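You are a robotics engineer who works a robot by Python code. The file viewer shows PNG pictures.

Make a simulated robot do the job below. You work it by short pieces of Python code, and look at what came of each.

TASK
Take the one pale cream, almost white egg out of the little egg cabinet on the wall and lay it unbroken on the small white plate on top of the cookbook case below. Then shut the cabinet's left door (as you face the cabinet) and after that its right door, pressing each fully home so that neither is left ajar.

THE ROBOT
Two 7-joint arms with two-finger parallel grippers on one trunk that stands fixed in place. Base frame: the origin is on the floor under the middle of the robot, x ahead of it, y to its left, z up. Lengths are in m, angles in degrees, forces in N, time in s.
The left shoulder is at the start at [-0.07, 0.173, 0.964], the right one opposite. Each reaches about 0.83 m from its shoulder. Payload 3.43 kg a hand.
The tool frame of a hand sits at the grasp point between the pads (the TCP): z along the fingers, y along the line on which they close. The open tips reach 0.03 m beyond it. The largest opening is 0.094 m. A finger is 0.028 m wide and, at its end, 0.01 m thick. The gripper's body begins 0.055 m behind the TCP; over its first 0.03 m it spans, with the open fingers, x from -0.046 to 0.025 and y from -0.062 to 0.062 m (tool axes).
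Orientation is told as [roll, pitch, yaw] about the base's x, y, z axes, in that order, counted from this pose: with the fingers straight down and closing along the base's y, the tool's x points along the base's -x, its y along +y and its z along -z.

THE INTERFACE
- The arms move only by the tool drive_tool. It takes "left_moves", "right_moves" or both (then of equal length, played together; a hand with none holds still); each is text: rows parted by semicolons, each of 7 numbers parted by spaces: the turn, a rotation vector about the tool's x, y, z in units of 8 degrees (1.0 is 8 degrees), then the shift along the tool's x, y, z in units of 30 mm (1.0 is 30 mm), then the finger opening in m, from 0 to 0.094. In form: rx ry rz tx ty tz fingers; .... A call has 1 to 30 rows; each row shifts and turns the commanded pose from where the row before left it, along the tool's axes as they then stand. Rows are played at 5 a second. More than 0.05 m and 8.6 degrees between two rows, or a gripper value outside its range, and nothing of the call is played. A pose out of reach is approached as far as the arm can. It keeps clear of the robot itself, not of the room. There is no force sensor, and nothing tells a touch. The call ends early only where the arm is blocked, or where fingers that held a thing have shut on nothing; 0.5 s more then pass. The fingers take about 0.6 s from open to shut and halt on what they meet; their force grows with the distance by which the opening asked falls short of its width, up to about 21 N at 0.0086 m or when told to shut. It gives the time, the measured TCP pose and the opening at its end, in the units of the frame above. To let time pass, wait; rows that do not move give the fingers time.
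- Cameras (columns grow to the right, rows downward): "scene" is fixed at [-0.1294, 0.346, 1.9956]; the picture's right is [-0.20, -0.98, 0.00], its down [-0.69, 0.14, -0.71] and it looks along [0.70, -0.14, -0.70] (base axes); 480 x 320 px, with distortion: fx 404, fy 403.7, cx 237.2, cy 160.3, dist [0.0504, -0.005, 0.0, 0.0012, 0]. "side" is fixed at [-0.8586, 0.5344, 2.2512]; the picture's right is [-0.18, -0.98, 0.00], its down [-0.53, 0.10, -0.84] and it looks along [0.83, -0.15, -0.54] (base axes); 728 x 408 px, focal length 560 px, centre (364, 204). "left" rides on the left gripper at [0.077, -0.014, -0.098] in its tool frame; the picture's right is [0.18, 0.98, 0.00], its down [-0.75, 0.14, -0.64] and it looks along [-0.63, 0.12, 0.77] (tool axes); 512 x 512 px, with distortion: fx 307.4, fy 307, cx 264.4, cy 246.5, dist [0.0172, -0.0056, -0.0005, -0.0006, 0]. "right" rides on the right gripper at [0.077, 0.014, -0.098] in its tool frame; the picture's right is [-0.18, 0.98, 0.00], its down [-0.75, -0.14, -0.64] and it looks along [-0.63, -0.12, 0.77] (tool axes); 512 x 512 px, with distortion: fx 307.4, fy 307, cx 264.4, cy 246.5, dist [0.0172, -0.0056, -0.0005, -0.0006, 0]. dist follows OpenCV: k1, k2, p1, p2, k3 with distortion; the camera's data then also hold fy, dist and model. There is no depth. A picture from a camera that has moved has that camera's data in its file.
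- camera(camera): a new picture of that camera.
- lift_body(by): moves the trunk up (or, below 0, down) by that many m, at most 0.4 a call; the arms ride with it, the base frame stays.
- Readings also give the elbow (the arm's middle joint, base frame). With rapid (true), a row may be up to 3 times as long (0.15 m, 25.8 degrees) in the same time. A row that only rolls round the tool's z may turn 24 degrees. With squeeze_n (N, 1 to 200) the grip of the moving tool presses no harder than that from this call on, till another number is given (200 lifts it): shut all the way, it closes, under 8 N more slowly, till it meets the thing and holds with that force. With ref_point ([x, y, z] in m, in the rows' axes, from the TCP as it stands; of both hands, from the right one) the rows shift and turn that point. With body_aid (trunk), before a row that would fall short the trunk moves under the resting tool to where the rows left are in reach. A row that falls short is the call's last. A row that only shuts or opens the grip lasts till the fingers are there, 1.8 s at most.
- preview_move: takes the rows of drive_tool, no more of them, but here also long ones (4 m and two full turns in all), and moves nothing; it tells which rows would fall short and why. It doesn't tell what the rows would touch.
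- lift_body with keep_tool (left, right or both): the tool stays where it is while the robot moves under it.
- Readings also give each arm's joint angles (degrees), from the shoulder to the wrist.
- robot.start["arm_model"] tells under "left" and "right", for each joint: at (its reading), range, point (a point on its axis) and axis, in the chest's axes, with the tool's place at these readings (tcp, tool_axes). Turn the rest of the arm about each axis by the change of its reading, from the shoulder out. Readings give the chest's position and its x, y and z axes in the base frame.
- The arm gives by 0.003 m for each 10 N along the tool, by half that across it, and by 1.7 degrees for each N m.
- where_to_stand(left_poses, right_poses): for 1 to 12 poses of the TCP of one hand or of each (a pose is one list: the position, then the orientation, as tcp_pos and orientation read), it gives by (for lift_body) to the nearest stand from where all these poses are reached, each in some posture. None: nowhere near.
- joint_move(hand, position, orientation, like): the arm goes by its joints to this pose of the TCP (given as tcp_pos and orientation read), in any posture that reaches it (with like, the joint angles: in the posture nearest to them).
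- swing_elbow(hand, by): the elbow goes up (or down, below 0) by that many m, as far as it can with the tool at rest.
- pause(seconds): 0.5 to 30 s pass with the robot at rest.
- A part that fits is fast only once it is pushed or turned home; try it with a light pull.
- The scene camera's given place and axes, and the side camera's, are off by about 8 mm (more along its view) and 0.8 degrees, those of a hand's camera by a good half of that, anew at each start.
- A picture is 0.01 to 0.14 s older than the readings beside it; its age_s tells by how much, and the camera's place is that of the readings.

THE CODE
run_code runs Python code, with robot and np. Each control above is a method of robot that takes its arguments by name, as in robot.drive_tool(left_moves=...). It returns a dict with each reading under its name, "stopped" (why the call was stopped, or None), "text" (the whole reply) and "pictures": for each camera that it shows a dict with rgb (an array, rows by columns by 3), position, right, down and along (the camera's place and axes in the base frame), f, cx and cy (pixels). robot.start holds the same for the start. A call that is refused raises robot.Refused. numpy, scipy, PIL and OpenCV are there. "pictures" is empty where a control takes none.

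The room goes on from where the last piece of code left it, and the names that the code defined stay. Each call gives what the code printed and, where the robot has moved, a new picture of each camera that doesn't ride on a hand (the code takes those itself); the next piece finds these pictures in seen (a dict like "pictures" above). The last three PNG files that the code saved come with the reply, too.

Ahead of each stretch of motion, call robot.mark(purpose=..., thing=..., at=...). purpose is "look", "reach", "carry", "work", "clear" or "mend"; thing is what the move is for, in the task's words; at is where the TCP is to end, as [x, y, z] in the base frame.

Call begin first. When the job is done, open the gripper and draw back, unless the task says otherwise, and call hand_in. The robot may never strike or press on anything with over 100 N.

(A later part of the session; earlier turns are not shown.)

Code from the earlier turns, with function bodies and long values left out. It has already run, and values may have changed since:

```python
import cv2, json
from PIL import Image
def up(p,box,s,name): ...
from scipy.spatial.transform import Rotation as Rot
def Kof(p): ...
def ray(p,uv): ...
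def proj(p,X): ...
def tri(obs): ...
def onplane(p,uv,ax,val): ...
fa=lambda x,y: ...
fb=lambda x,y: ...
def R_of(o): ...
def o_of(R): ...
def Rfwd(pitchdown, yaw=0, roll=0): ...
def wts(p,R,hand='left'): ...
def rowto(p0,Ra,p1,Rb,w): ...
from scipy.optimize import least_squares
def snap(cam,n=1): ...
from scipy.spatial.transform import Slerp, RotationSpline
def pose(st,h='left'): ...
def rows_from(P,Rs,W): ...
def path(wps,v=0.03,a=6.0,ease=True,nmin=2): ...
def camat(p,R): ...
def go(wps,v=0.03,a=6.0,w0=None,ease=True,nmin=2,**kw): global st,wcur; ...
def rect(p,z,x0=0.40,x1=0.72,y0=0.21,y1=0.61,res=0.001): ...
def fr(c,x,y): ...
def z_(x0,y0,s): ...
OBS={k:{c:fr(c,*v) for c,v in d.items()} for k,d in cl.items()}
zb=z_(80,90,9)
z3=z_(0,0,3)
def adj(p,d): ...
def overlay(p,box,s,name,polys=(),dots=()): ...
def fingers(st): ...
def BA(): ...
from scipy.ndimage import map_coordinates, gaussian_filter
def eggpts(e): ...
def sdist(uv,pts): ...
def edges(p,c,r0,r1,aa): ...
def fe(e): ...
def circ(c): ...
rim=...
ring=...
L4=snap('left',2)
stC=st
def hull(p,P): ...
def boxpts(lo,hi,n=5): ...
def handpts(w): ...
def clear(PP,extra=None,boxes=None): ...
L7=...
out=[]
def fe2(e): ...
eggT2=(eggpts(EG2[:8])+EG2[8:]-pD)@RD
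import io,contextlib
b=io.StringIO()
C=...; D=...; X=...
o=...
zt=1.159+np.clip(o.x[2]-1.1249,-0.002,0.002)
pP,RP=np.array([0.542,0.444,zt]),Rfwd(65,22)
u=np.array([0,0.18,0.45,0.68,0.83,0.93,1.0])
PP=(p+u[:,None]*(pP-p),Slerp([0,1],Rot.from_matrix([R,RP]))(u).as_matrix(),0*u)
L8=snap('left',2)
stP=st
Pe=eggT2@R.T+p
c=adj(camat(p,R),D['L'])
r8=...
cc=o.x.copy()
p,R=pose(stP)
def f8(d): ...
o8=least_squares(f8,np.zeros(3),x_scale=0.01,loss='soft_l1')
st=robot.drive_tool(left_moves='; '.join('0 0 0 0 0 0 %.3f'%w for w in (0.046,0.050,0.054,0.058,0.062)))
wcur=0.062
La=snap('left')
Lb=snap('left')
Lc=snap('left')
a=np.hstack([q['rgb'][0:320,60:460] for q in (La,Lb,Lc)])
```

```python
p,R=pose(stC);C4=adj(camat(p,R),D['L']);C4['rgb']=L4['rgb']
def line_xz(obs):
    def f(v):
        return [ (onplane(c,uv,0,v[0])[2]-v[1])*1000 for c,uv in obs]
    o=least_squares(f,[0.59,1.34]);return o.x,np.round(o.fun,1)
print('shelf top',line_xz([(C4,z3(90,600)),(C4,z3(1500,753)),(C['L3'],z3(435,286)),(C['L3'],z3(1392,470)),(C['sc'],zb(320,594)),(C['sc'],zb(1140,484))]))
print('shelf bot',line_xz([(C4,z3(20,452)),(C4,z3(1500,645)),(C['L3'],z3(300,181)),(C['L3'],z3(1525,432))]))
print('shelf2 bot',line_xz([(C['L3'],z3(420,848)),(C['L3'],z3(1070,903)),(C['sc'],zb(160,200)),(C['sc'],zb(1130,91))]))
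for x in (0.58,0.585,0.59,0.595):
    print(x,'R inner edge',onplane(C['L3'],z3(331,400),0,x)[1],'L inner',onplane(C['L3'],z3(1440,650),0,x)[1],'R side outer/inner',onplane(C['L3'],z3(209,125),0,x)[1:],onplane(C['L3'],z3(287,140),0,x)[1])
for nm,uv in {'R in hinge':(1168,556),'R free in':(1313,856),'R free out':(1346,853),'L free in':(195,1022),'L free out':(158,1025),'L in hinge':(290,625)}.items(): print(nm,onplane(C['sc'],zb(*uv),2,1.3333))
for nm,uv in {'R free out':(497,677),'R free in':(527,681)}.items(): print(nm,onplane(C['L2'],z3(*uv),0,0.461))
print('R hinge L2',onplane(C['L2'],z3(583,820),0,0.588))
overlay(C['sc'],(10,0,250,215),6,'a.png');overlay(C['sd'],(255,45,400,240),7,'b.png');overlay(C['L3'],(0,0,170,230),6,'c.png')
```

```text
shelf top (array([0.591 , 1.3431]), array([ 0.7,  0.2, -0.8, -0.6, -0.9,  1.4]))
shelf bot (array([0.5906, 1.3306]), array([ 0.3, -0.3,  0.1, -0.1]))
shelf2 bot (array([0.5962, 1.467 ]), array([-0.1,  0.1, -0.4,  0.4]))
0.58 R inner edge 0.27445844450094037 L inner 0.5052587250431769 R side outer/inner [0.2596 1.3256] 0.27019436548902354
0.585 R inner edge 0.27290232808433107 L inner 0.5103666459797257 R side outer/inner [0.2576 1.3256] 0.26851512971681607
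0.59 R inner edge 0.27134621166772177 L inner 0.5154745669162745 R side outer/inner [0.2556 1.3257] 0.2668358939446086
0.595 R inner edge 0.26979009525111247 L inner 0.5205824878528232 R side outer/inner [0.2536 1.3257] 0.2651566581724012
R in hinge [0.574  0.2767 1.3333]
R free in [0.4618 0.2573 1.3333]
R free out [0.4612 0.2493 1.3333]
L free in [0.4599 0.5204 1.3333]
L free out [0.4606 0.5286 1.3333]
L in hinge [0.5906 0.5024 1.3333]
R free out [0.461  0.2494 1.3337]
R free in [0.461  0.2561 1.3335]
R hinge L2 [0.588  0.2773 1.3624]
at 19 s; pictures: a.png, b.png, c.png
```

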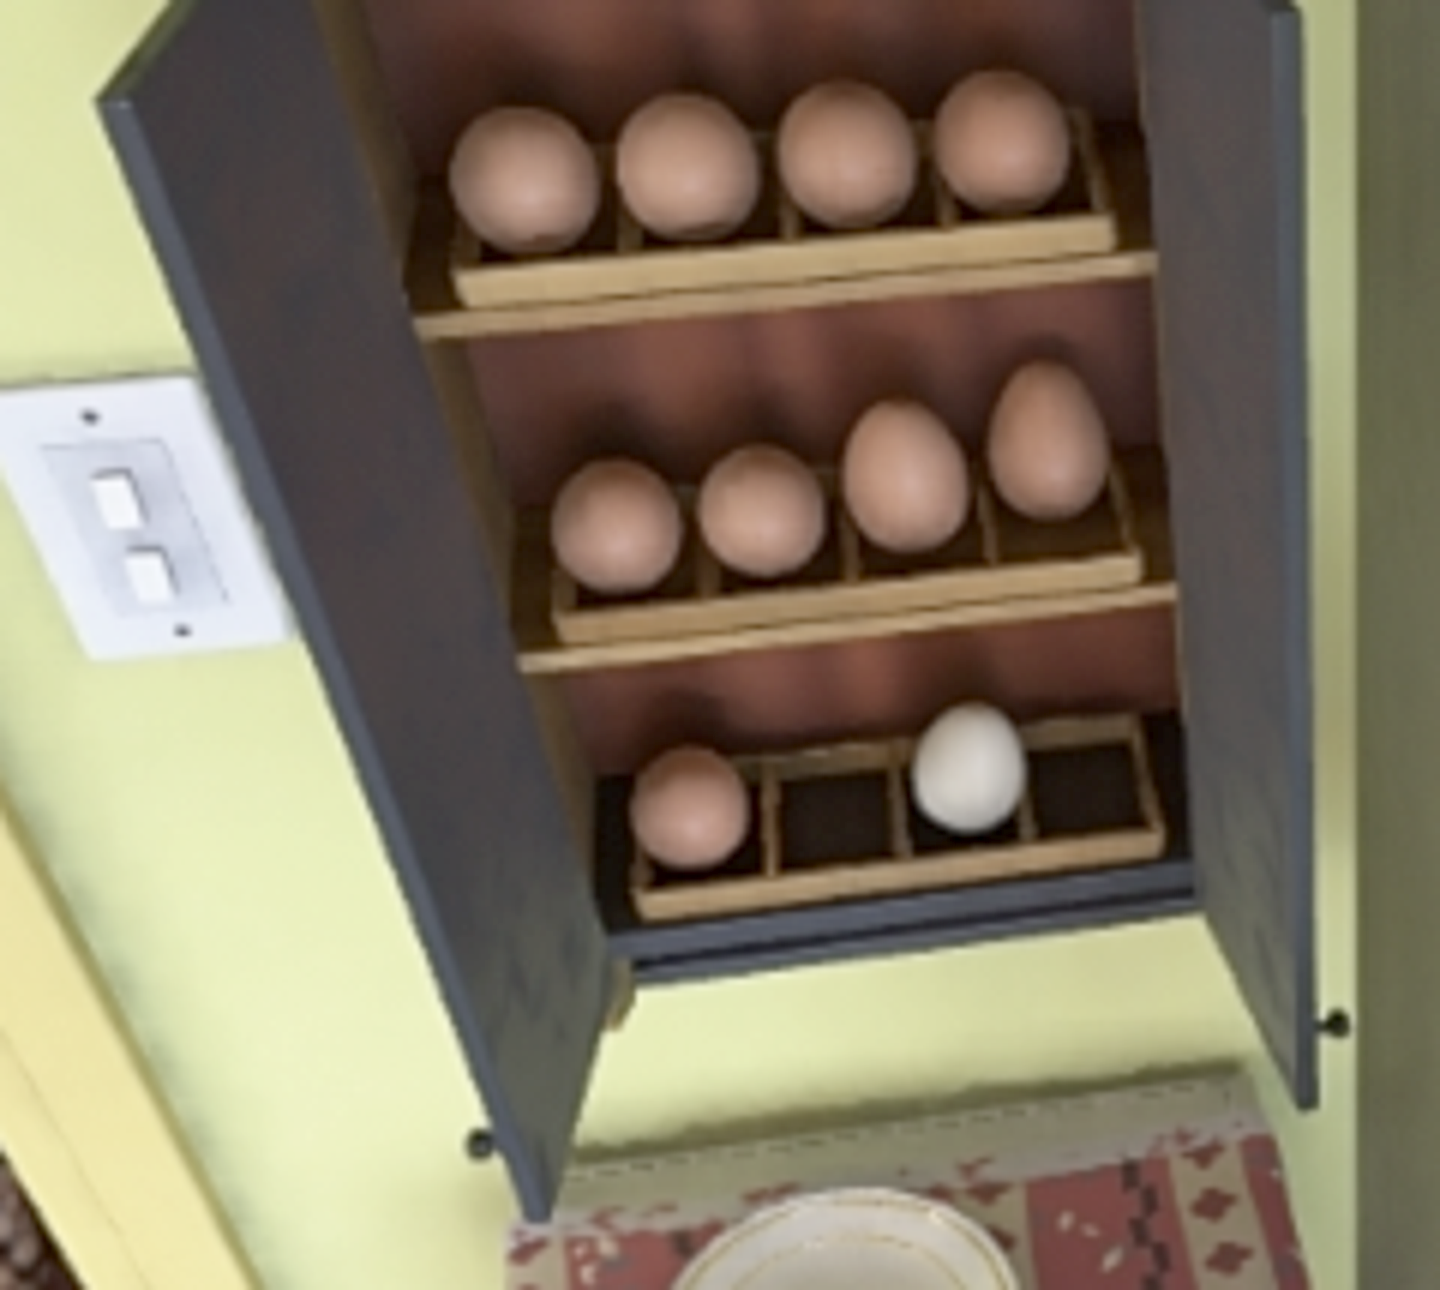

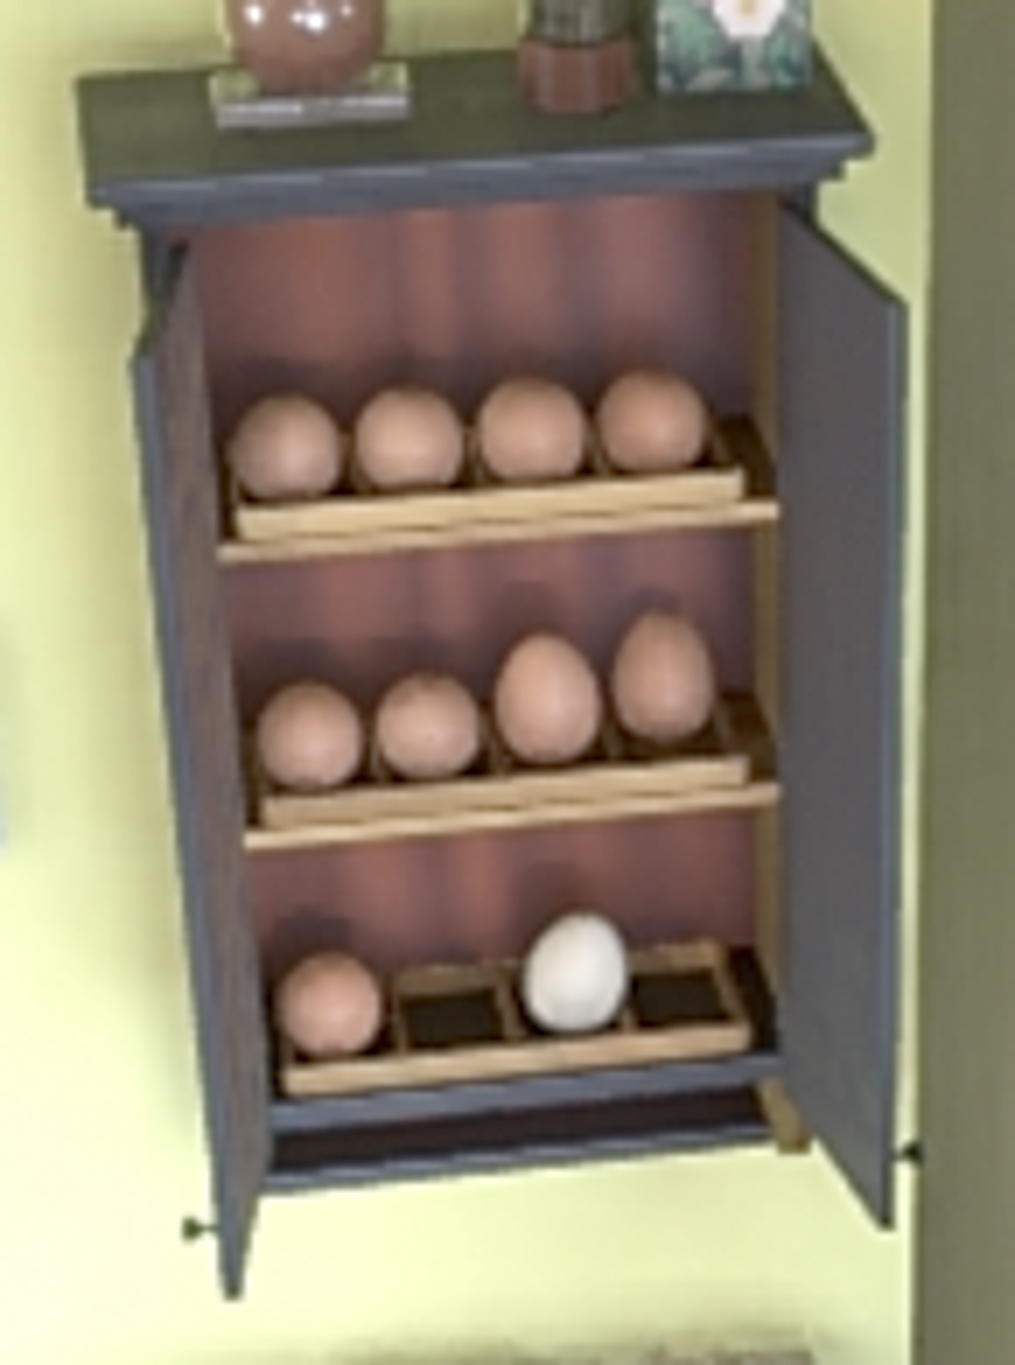

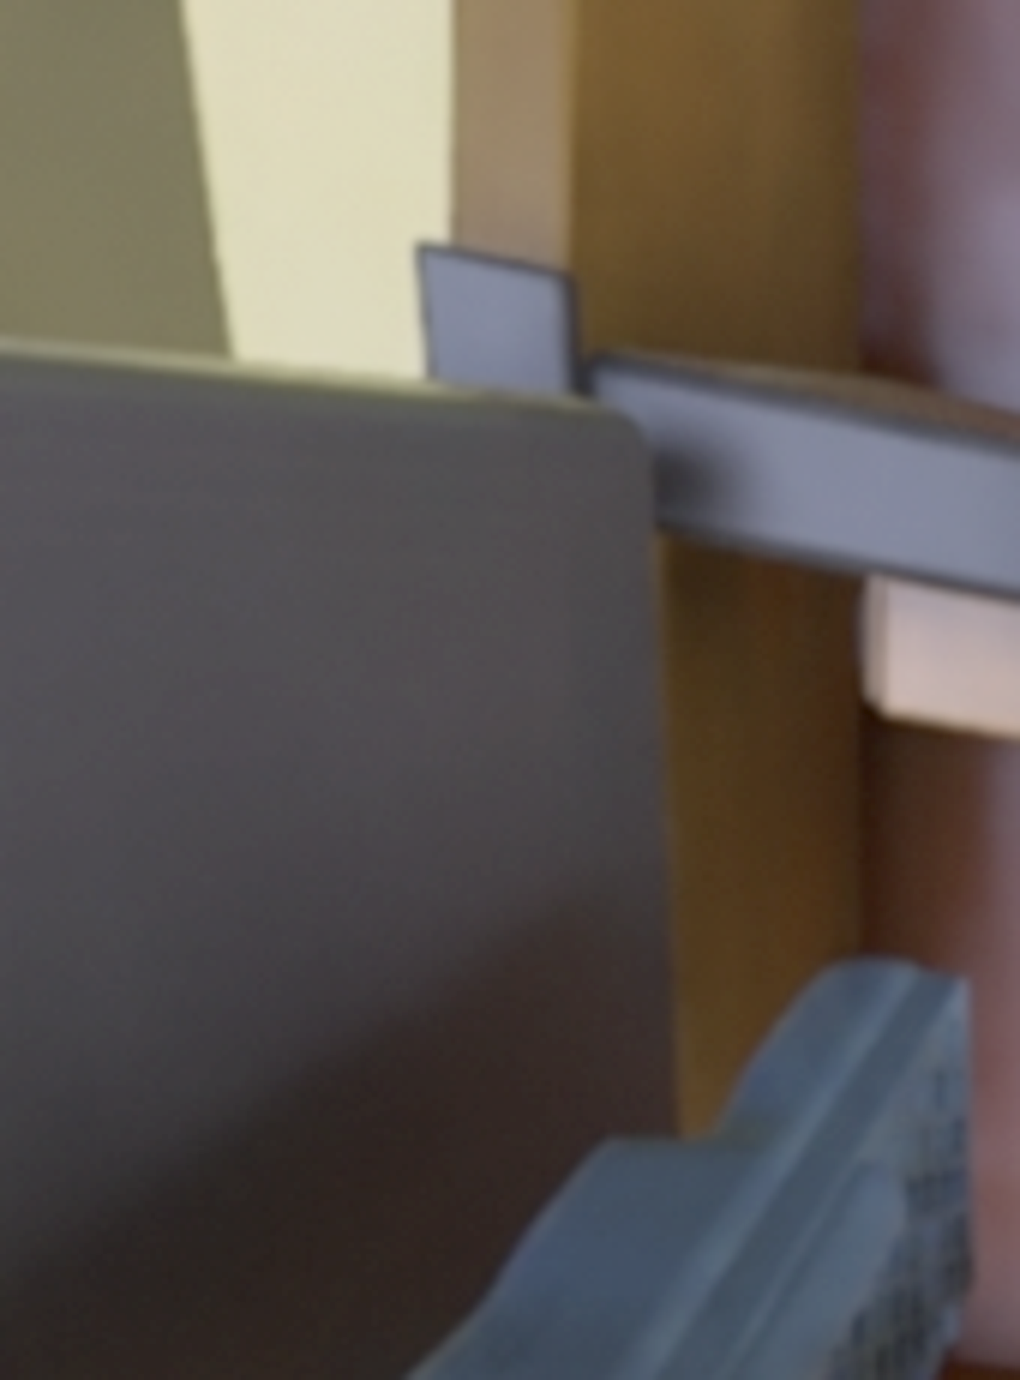

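```python
HL=np.array([0.579,0.5085]);HR=np.array([0.579,0.269])
def un(side,th):
    t=np.radians(th);return np.array([-np.sin(t),-side*np.cos(t)]),np.array([-np.cos(t),side*np.sin(t)])
outl=np.array([(z,s*y) for s in(1,-1) for z,y in [(zz,0.0105) for zz in np.linspace(0.0,0.029,15)]+[(0.03,0.007)]+[(zz,0.02) for zz in np.linspace(-0.055,-0.002,12)]+[(-0.055,yy) for yy in np.linspace(0.02,0.064,6)]])
def doorpose(side,th,yaw,r=0.098,gap=0.,z=1.402,pd=0.5):
    H=HL if side>0 else HR;u,n=un(side,th);a=np.radians(yaw);ez=np.array([np.cos(a),np.sin(a)]);ey=np.array([-ez[1],ez[0]])
    Q=np.outer(outl[:,0]-0.03,ez)+np.outer(outl[:,1],ey)
    m=(r+Q@u)<=0.1205;s=-(Q[m]@n).min()+gap
    T=H+r*u+s*n-0.03*ez
    return np.array([*T,z]),Rfwd(pd,yaw),0.0
for th in (100,90,70,45,20,0): print(th,doorpose(1,th,-9*th/100)[0])
robot.mark(purpose='clear',thing='pale cream egg',at=[0.505,0.436,1.22])
go([([0.526,0.44,1.192],Rfwd(62,22),0.066),([0.505,0.436,1.22],Rfwd(56,20),0.066)],v=0.022,a=5)
L9=snap('left');Image.fromarray(L9['rgb']).save('a.png')
p,R=pose(st)
wpsL=[([0.43,0.485,1.283],Rfwd(32,9),0.0),([0.408,0.553,1.36],Rfwd(9,-4),0.0),([0.425,0.561,1.397],Rfwd(2,-8),0.0),doorpose(1,100,-9,gap=0.012)]
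PP=path([(p,R,wcur)]+wpsL);print(len(PP[0]),clear(PP),PP[2])
print(clear([k[:-3] for k in PP],boxes=['Ld']))
ths=np.linspace(100,0,11);Q=[doorpose(1,t,-9*t/100) for t in ths]
PP2=[list(PP[i])+[q[i] for q in Q] for i in range(3)]
print(robot.preview_move(left_moves=rows_from(*PP2))['text'])
```

```text
100 [0.4547 0.5409 1.402 ]
90 [0.4513 0.523  1.402 ]
70 [0.454  0.4867 1.402 ]
45 [0.4754 0.4457 1.402 ]
20 [0.5133 0.4181 1.402 ]
0 [0.549  0.4105 1.402 ]
5 rows; stopped None pos [0.5052 0.4338 1.2192] err [ 0.0002 -0.0022 -0.0008] rot err 0.55 w 0.065 q [-8.5, 18.5, -32.0, 57.8, -5.9, 60.9, -3.3] elbow [0.1298, 0.2719, 1.327] chest [-0.051, 0.0004, 1.0617]
14 {('fing', 'Ld'): 0.0, ('body', 'Ld'): 0.017} [0.066  0.0594 0.0476 0.0329 0.0182 0.0035 0.     0.     0.     0.
 0.     0.     0.     0.    ]
{('fing', 'Ld'): 0.013, ('body', 'Ld'): 0.017}
every row is in reach
at 20 s; pictures: scene, side, a.png
```

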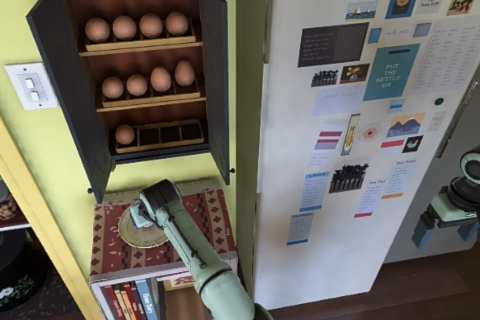

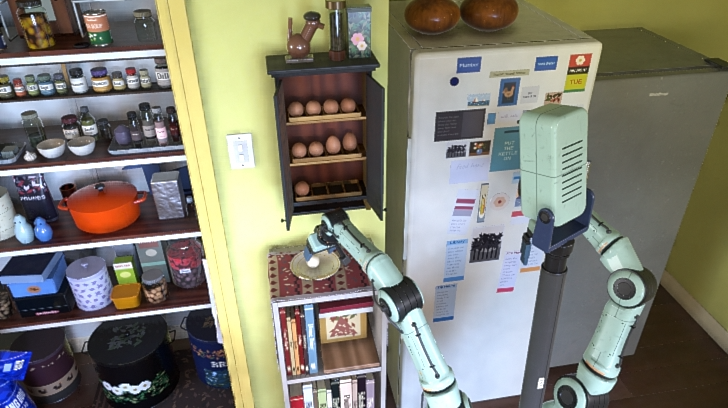

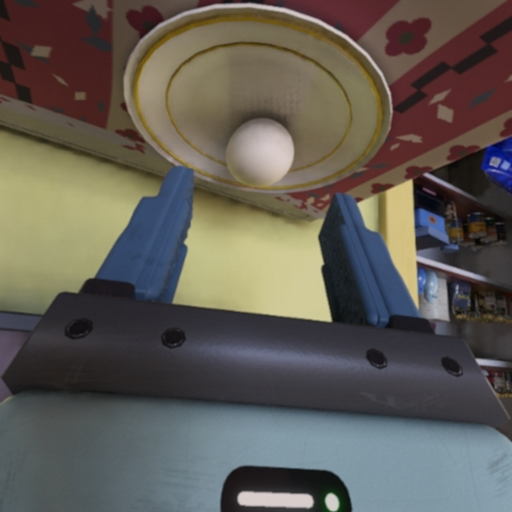

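```python
p,R=pose(st)
wpsL=[([0.418,0.472,1.275],Rfwd(34,10),0.0),([0.398,0.548,1.355],Rfwd(10,-3),0.0),([0.42,0.561,1.397],Rfwd(2,-8),0.0),doorpose(1,100,-9,gap=0.010)]
PP=path([(p,R,wcur)]+wpsL);k=clear([k[:-3] for k in PP]);print(k)
if min(k.values())>0.015:
    robot.mark(purpose='reach',thing="cabinet's left door",at=list(wpsL[-1][0]))
    go(wpsL,squeeze_n=200)
    L10=snap('left');scG=snap('scene',2)
def doorpoly(side,th,H=None):
    H=(HL if side>0 else HR) if H is None else H;u,n=un(side,th);E=H+0.1194*u
    return [[*H,1.3333],[*E,1.3333],[*E,1.45],[*E,1.736],[*H,1.736],[*H,1.45]]
def knob(side,th):
    H=HL if side>0 else HR;u0,n0=un(side,100);k=X['Lknob' if side>0 else 'Rknob'];a,b=(k[:2]-H)@u0,(k[:2]-H)@n0
    u,n=un(side,th);return np.array([*(H+a*u+b*n),k[2]])
def handcam(img):
    p,R=pose(st);c=adj(camat(p,R),D['L']);c['rgb']=img['rgb'];return c
overlay(handcam(L10),(0,0,512,340),2,'a.png',[doorpoly(1,100)],[knob(1,100)])
overlay(adj(scG,D['sc']),(0,0,250,260),4,'b.png',[doorpoly(1,100),doorpoly(-1,100)],[knob(1,100)])
```

```text
{('fing', 'Ld'): 0.024, ('body', 'Ld'): 0.022}
13 rows; stopped None pos [0.4558 0.551  1.4032] err [-0.0007  0.0002  0.0012] rot err 0.38 w 0.0002 q [-100.5, -25.0, -109.3, 42.4, 24.6, 49.7, -61.5] elbow [0.05, 0.4022, 1.2764] chest [-0.0515, 0.0005, 1.0613]
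at 24 s; pictures: scene, side, a.png, b.png
```

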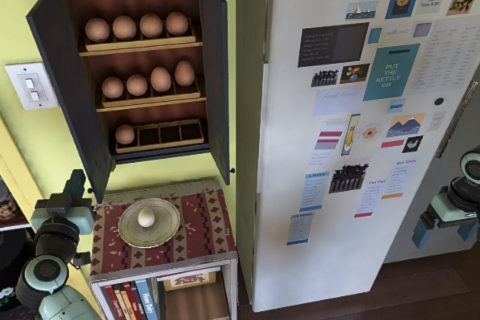

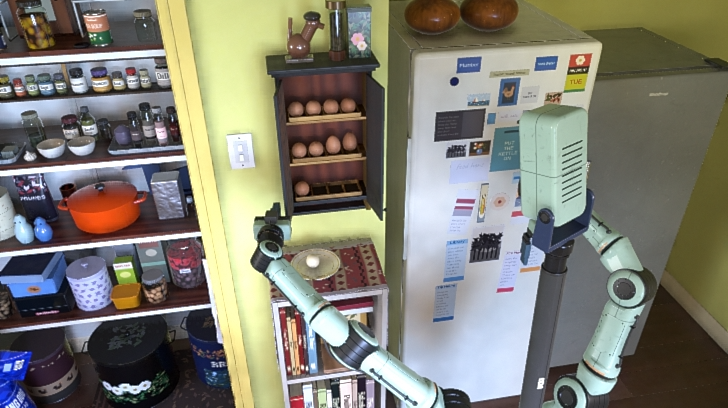

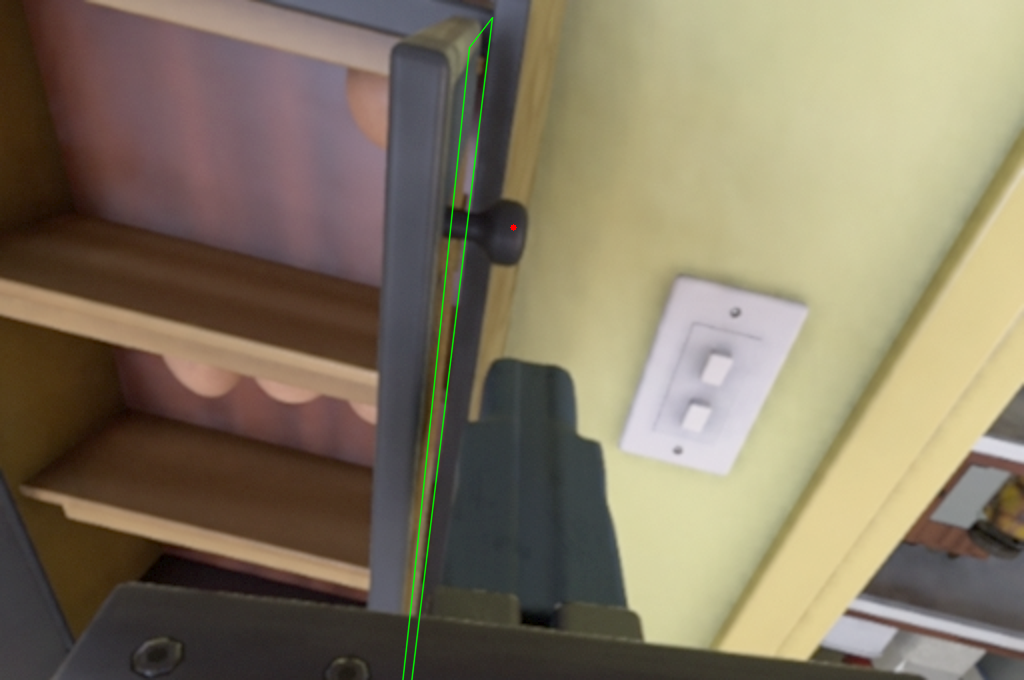

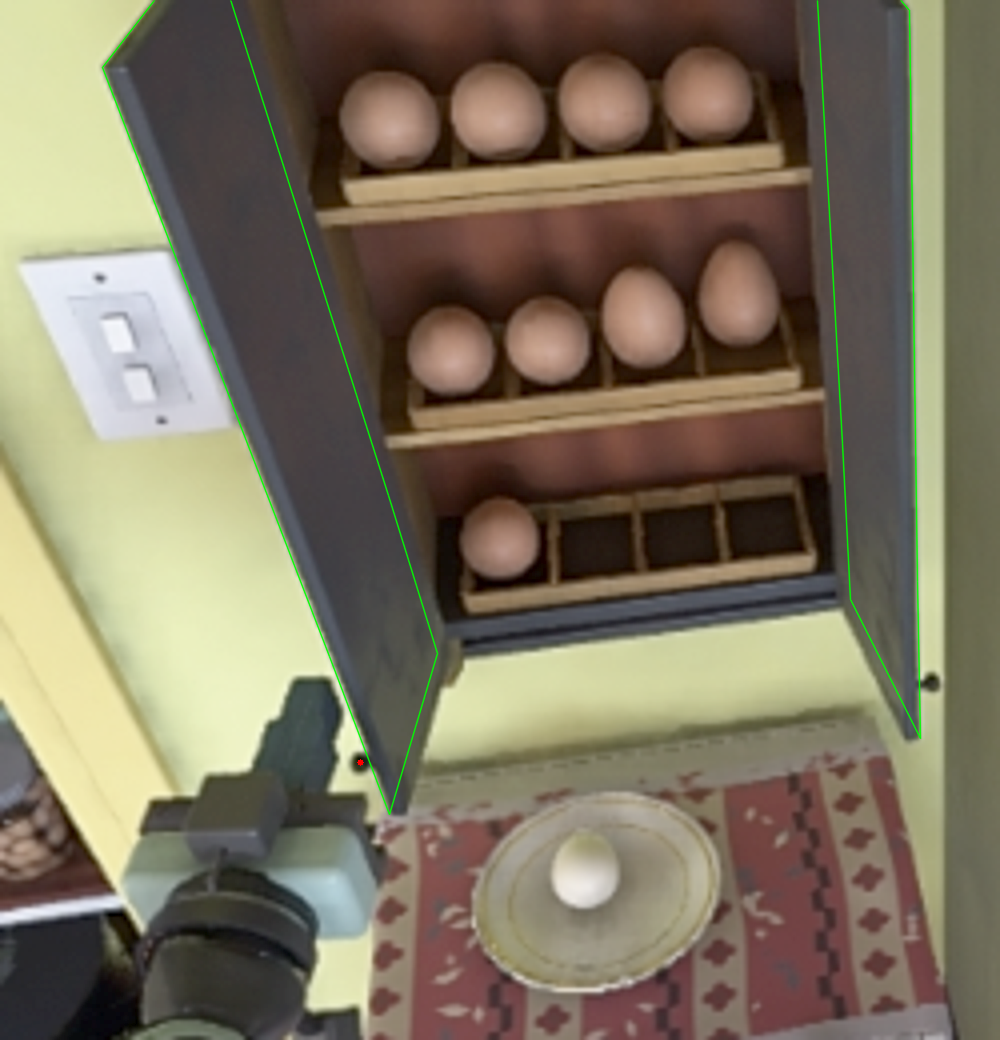

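```python
def play(Q,**kw):
    global st,wcur
    p,R=pose(st);PP=[[p]+[q[0] for q in Q],[R]+[q[1] for q in Q],[wcur]+[q[2] for q in Q]];rows=rows_from(*PP)
    t=robot.preview_move(left_moves=rows)['text']
    if 'every row is in reach' not in t: print('NOT PLAYED',t);return False
    st=robot.drive_tool(left_moves=rows,**kw);wcur=Q[-1][2];p,R=pose(st)
    print('stopped',st['stopped'],'pos',p,'err',p-Q[-1][0],'rot err',Rot.from_matrix(R.T@Q[-1][1]).as_rotvec(degrees=True),'q',st['left_joint angles'],'elbow',st['left_elbow'],'t',st['clock'])
ths=[102,97,89,80,71,62,53,44,35,27,20,14,9,5,2.5,1]
Q=[doorpose(1,t,-9*t/100,r=0.096) for t in ths]
robot.mark(purpose='work',thing="cabinet's left door",at=[0.553,0.4125,1.402])
play(Q)
L11=snap('left',2);scH=snap('scene',2);sdH=snap('side',2);st11=st
overlay(handcam(L11),(0,0,512,340),3,'a.png',[doorpoly(1,0)],[knob(1,0)])
overlay(adj(scH,D['sc']),(30,0,250,220),5,'b.png',[doorpoly(1,0)],[knob(1,0)])
overlay(adj(sdH,D['sd']),(255,45,400,240),6,'c.png',[],[knob(1,0)])
```

```text
stopped None pos [0.5462 0.4158 1.4014] err [-0.001   0.0032 -0.0006] rot err [-0.3094  0.236  -0.1438] q [-117.4, -11.7, -121.1, 67.2, 24.5, 15.5, -53.6] elbow [0.059, 0.3389, 1.3245] t 27.0
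at 27 s; pictures: scene, side, a.png, b.png, c.png
```

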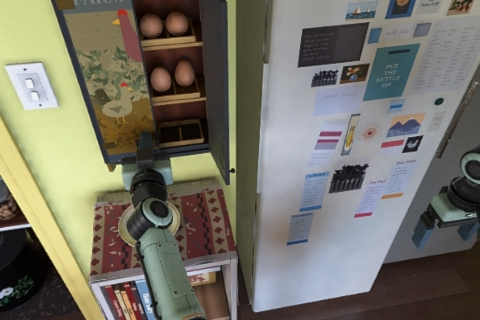

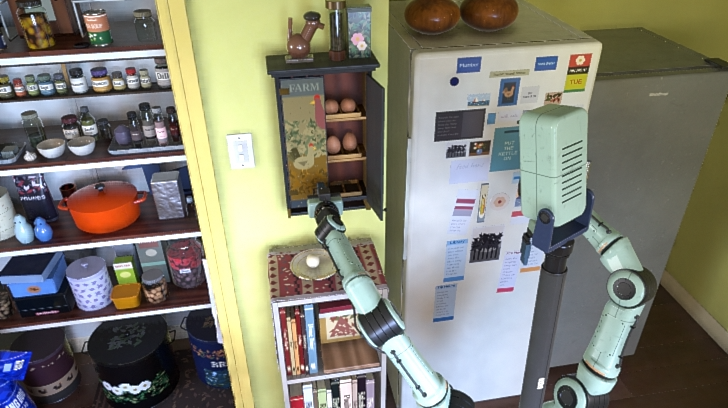

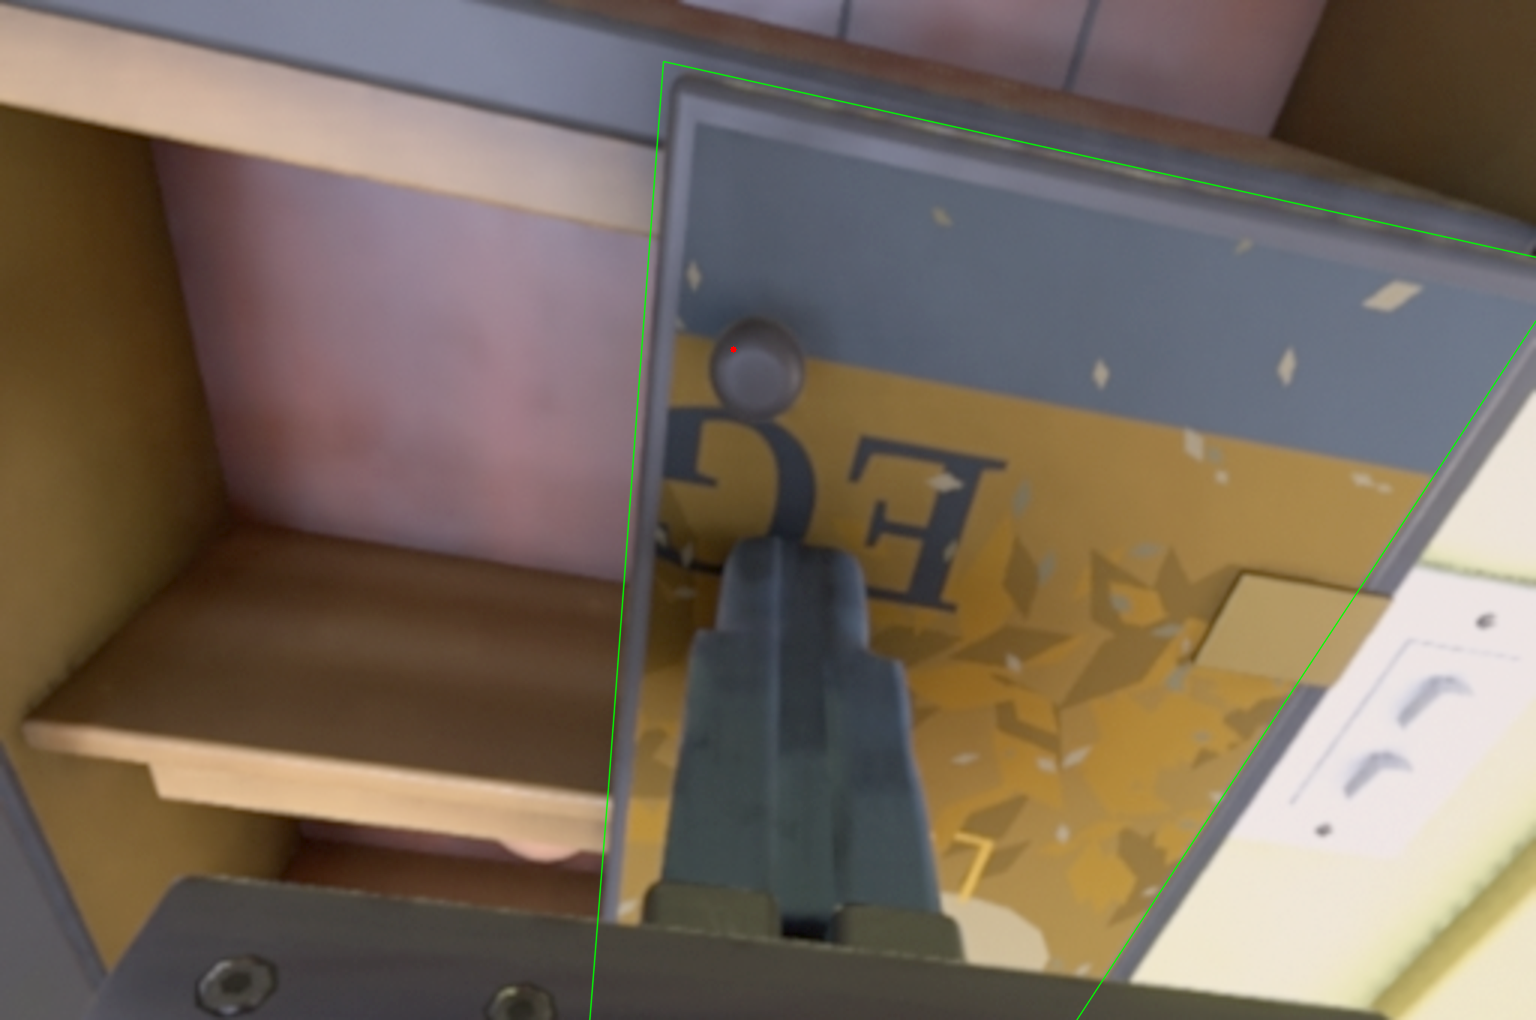

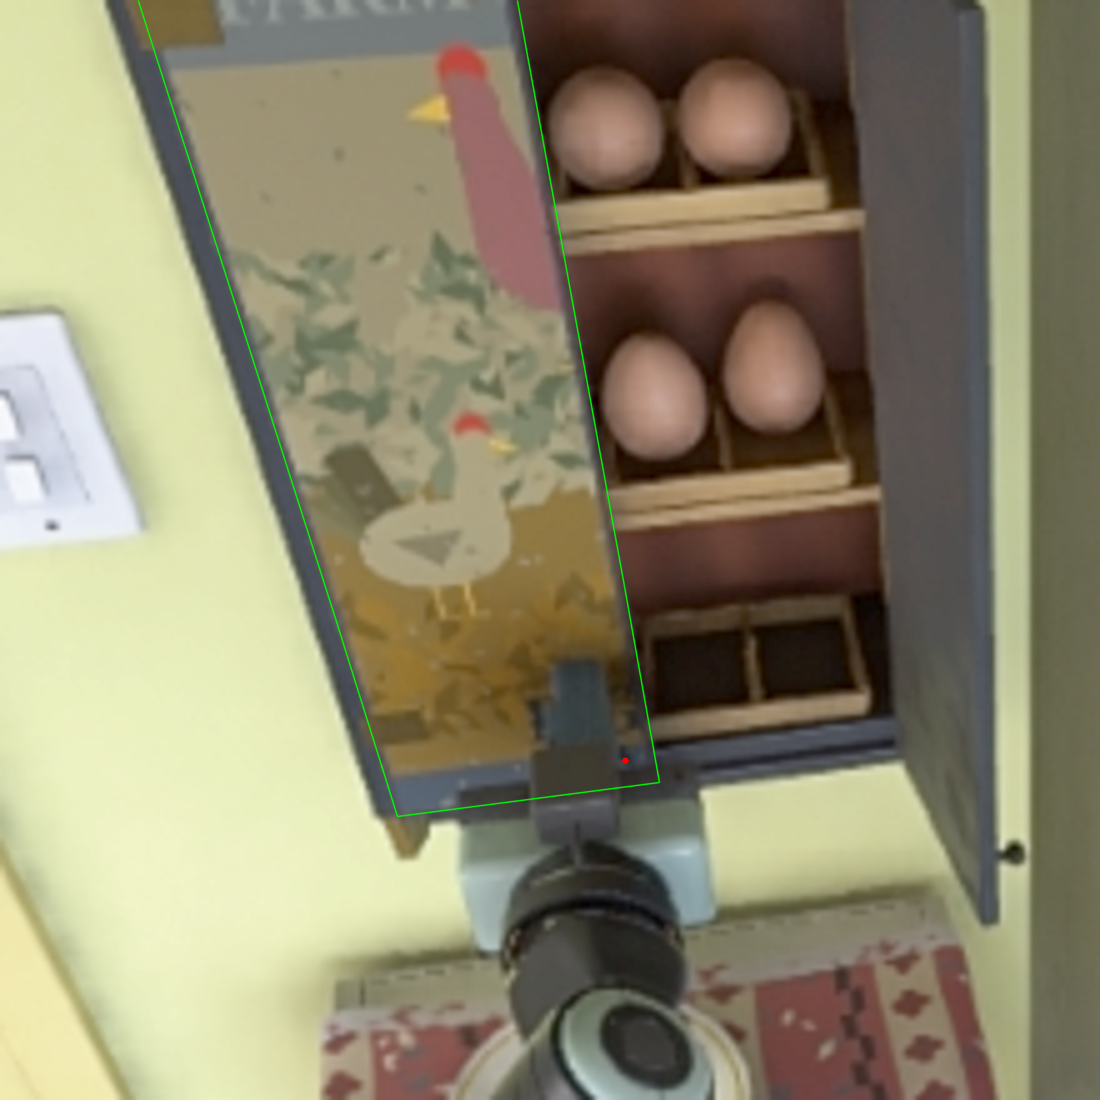

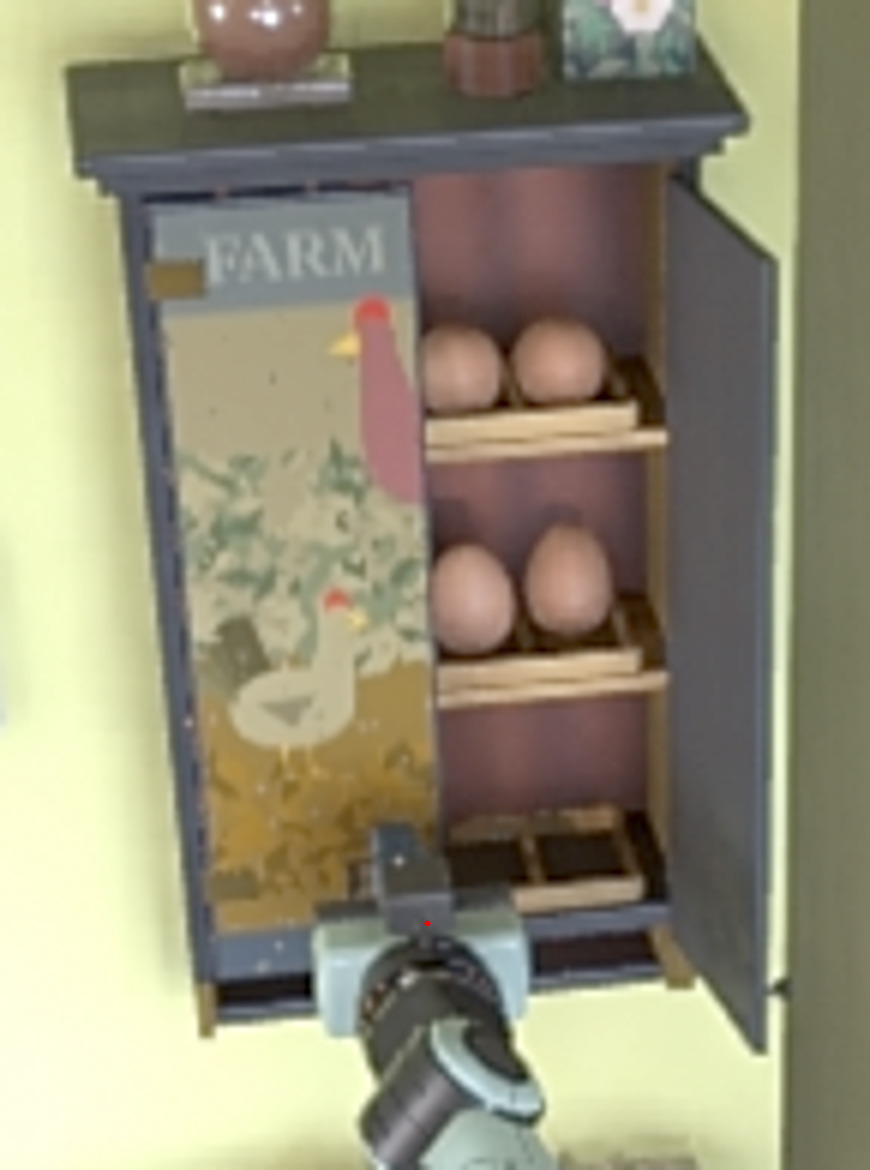

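```python
def push(d,n=3):
    global st
    st=robot.drive_tool(left_moves='; '.join(['0 0 0 0 0 %.4f 0'%(d/n/0.03)]*n));print(st['stopped'],st['left_tcp_pos'],st['left_joint angles'],st['chest position'])
def shift(a,b,box):
    x0,y0,x1,y1=box;A=cv2.cvtColor(a['rgb'],cv2.COLOR_RGB2GRAY).astype(np.float32);B=cv2.cvtColor(b['rgb'],cv2.COLOR_RGB2GRAY).astype(np.float32)
    m=15;X0,Y0=max(0,x0-m),max(0,y0-m);r=cv2.matchTemplate(B[Y0:y1+m,X0:x1+m],A[y0:y1,x0:x1],cv2.TM_CCOEFF_NORMED);_,v,_,l=cv2.minMaxLoc(r)
    W=np.array([[1,0,X0+l[0]],[0,1,Y0+l[1]]],np.float32)
    try: v,W=cv2.findTransformECC(A[y0:y1,x0:x1],B,W,cv2.MOTION_TRANSLATION,(3,100,1e-6),None,1)
    except Exception as e: pass
    return np.round([W[0,2]-x0,W[1,2]-y0,v],2)
robot.mark(purpose='work',thing="cabinet's left door",at=[0.552,0.414,1.402])
push(0.005)
L12=snap('left',2);scI=snap('scene',2);st12=st
for nm,b in {'E':(285,140,340,205),'fleck':(445,85,485,115),'shelf':(3,230,75,275),'switch':(450,215,500,270),'tip':(235,175,295,225)}.items(): print(nm,shift(L11,L12,b))
for nm,b in {'rooster':(108,5,130,30),'hen':(98,80,138,125),'eggs':(148,58,198,92)}.items(): print(nm,shift(scH,scI,b))
overlay(handcam(L12),(0,0,512,340),3,'a.png',[doorpoly(1,0)],[knob(1,0)])
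```

```text
None [0.5463, 0.4159, 1.4014] [-116.1, -13.4, -117.3, 66.6, 15.7, 15.2, -47.2] [-0.0542, -0.0004, 1.0625]
E [-0.36 -0.02  1.  ]
fleck [-0.52 -0.58  1.  ]
shelf [0.37 0.86 1.  ]
switch [ 0.59 -0.15  0.99]
tip [-0.08  0.02  0.99]
rooster [0.   0.02 1.  ]
hen [0.01 0.01 1.  ]
eggs [ 0. -0.  1.]
at 28 s; pictures: scene, side, a.png
```

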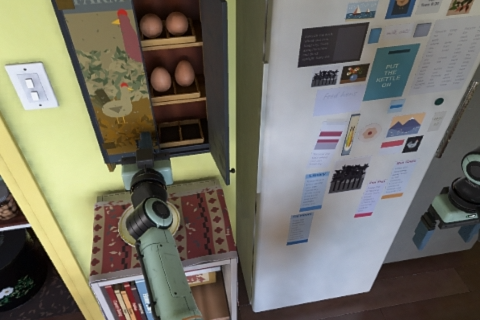

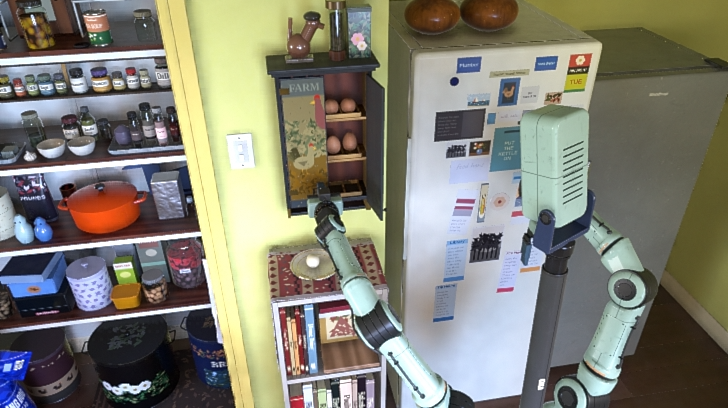

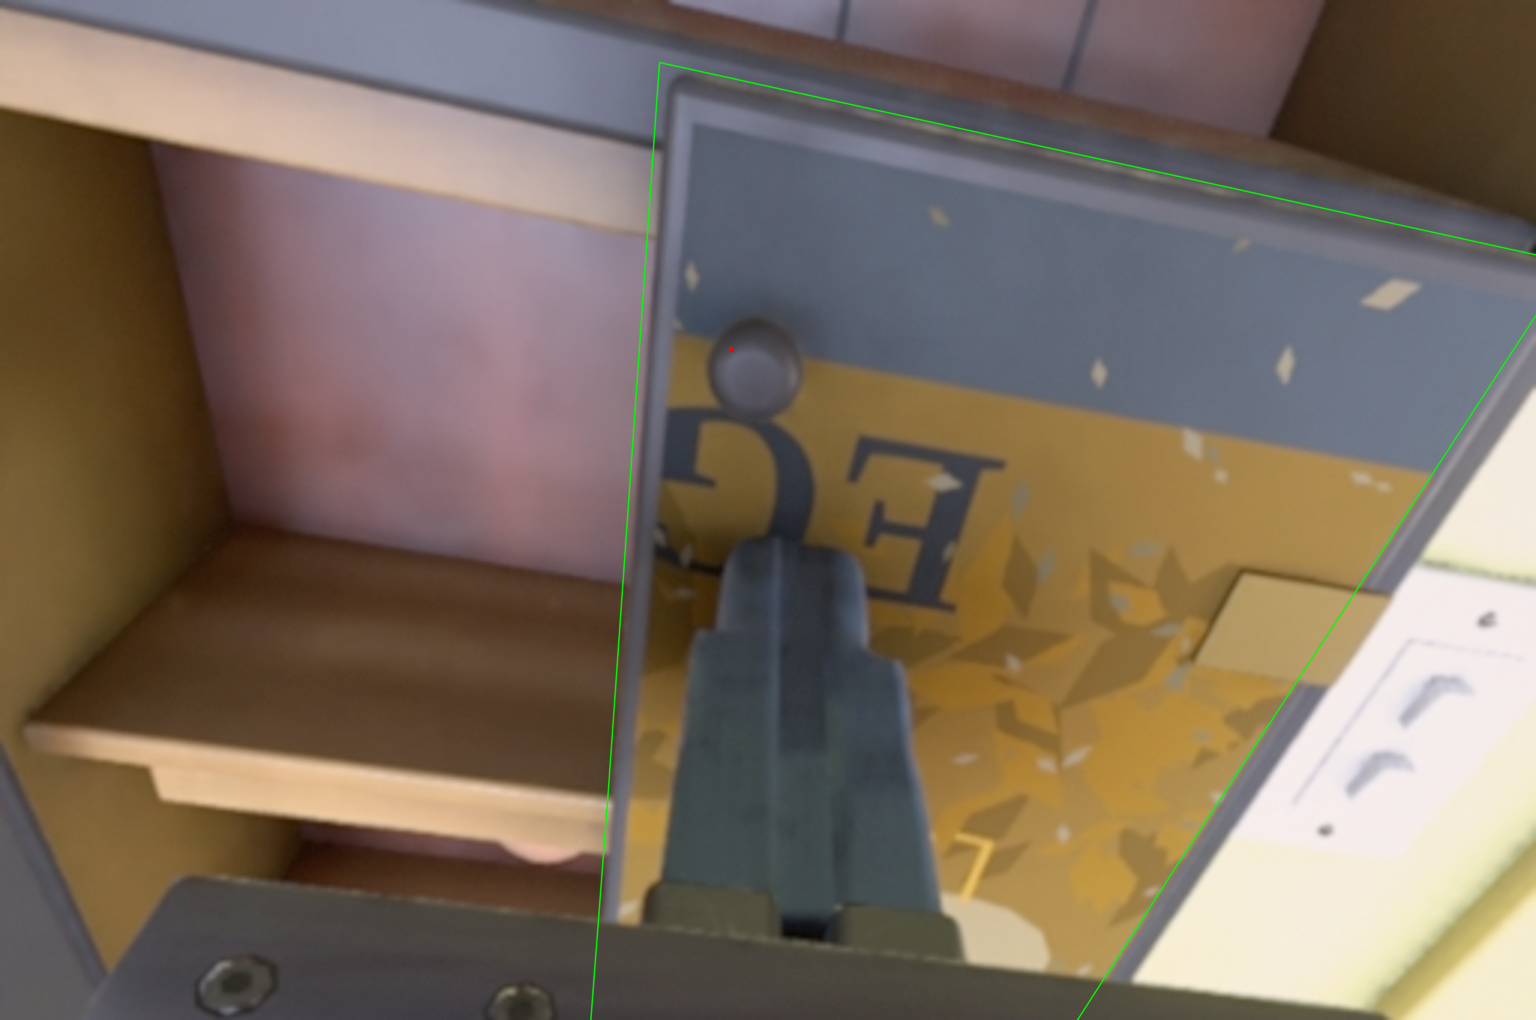

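```python
def edgeline(p,a,b,hw=3,n=40):
    g=gaussian_filter(p['rgb'].astype(float),(0.5,0.5,0));a=np.array(a);b=np.array(b);d=(b-a)/np.linalg.norm(b-a);nn=np.array([-d[1],d[0]]);ss=np.arange(-hw,hw,0.05);ts=np.linspace(0,1,n);off=[]
    for t in ts:
        q=a+t*(b-a)+ss[:,None]*nn;v=np.stack([map_coordinates(g[...,k],[q[:,1],q[:,0]],order=3,mode='nearest') for k in range(3)],1)
        off.append(ss[np.linalg.norm(np.gradient(v,axis=0),axis=1).argmax()])
    o=least_squares(lambda k:k[0]+k[1]*ts-off,[0,0],loss='cauchy',f_scale=0.2)
    return a+nn*o.x[0],b+nn*(o.x[0]+o.x[1]),float(np.median(np.abs(o.fun)))
def heading(c,a,b,**k):
    A,B,e=edgeline(c,a,b,**k);n=np.cross(ray(c,A)[1],ray(c,B)[1]);n/=np.linalg.norm(n)
    if n[2]<0:n=-n
    return round(float(np.degrees(np.arctan(-n[1]/n[0]))),2),n,round(e,2)
c=handcam(L12)
for nm,(a,b) in {'shelf top':((20,12),(640,145)),'tray top':((20,111),(630,232)),'shelf2 bot':((60,726),(590,798)),'tray2 top':((170,799),(480,838)),
 'door blue bot':((720,128),(1500,293)),'door blue/yellow':((820,359),(1410,469))}.items(): print(nm,heading(c,z3(*a),z3(*b)))
c=adj(scI,D['sc']);z5=z_(30,0,5)
for nm,(a,b) in {'door top band':((180,70),(430,56)),'door low band':((398,776),(525,761)),'shelf1 bot':((575,253),(855,226)),'shelf2 bot':((625,530),(870,500)),'tray1':((570,206),(820,181))}.items(): print(nm,heading(c,z5(*a),z5(*b),hw=1.5))
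```

```text
shelf top (0.24, array([-0.1395,  0.0006,  0.9902]), 0.05)
tray top (3.4, array([-0.2036,  0.0121,  0.979 ]), 0.21)
shelf2 bot (-0.02, array([-0.6937, -0.0003,  0.7203]), 0.08)
tray2 top (0.1, array([-0.7347,  0.0013,  0.6784]), 0.08)
door blue bot (-0.39, array([-0.1124, -0.0008,  0.9937]), 0.11)
door blue/yellow (0.23, array([-0.283 ,  0.0012,  0.9591]), 0.09)
door top band (-0.27, array([0.399 , 0.0019, 0.917 ]), 0.08)
door low band (-0.77, array([0.6676, 0.009 , 0.7444]), 0.09)
shelf1 bot (-0.26, array([0.48  , 0.0022, 0.8773]), 0.09)
shelf2 bot (-0.25, array([0.5881, 0.0026, 0.8088]), 0.13)
tray1 (0.04, array([ 0.4596, -0.0003,  0.8881]), 0.09)
at 28 s; pictures: none, as the robot has not moved
```

```python
HL=np.array([0.5765,0.5085]);HR=np.array([0.5775,0.2695])
p,R=pose(st)
wpsR=[([0.49,0.395,1.402],Rfwd(0.5,2),0.0),([0.415,0.315,1.402],Rfwd(0.5,6),0.0),([0.403,0.245,1.402],Rfwd(0.5,8),0.0),([0.42,0.217,1.402],Rfwd(0.5,10),0.0),doorpose(-1,100,10,gap=0.010,r=0.096)]
PP=path([(p,R,wcur)]+wpsR);k=clear([k[:-3] for k in PP],boxes=['Rd']);print(k,PP[0][-5:])
thsR=[102,97,89,80,71,62,53,44,35,27,20,14,9,5,2.5,1.2]
QR=[doorpose(-1,t,10*t/100,r=0.095) for t in thsR]
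n=len(PP[0]);sub=QR[:30-n+1] if n+len(QR)<=31 else QR[1::2]
t=robot.preview_move(left_moves=rows_from(*[list(PP[i])+[q[i] for q in sub] for i in range(3)]))['text'];print(t)
if min(k.values())>0.012 and 'every row' in t:
    robot.mark(purpose='reach',thing="cabinet's right door",at=list(wpsR[-1][0]))
    go(wpsR)
    L13=snap('left');scJ=snap('scene',2)
    for nm,b in {'rooster':(108,5,130,30),'hen':(98,80,138,125),'eggs':(148,58,198,92)}.items(): print(nm,shift(scI,scJ,b))
    overlay(handcam(L13),(0,0,512,340),2,'a.png',[doorpoly(-1,100)],[knob(-1,100)])
    overlay(adj(scJ,D['sc']),(0,0,300,260),4,'b.png',[],[])
```

```text
{('fing', 'Rd'): 0.022} [[0.405  0.27   1.402 ]
 [0.4035 0.2407 1.402 ]
 [0.4209 0.217  1.402 ]
 [0.4419 0.2199 1.402 ]
 [0.457  0.2274 1.402 ]]
every row is in reach
12 rows; stopped None pos [0.4639 0.2255 1.4026] err [ 0.0069 -0.0019  0.0006] rot err 0.46 w 0.0002 q [63.7, -28.9, 56.9, 101.8, 23.1, -2.4, -18.0] elbow [-0.0337, 0.1467, 1.3826] chest [-0.0502, -0.0003, 1.0614]
rooster [ 0.01 -0.02  1.  ]
hen [0.02 0.05 0.98]
eggs [-0.02  0.02  1.  ]
at 31 s; pictures: scene, side, a.png, b.png
```

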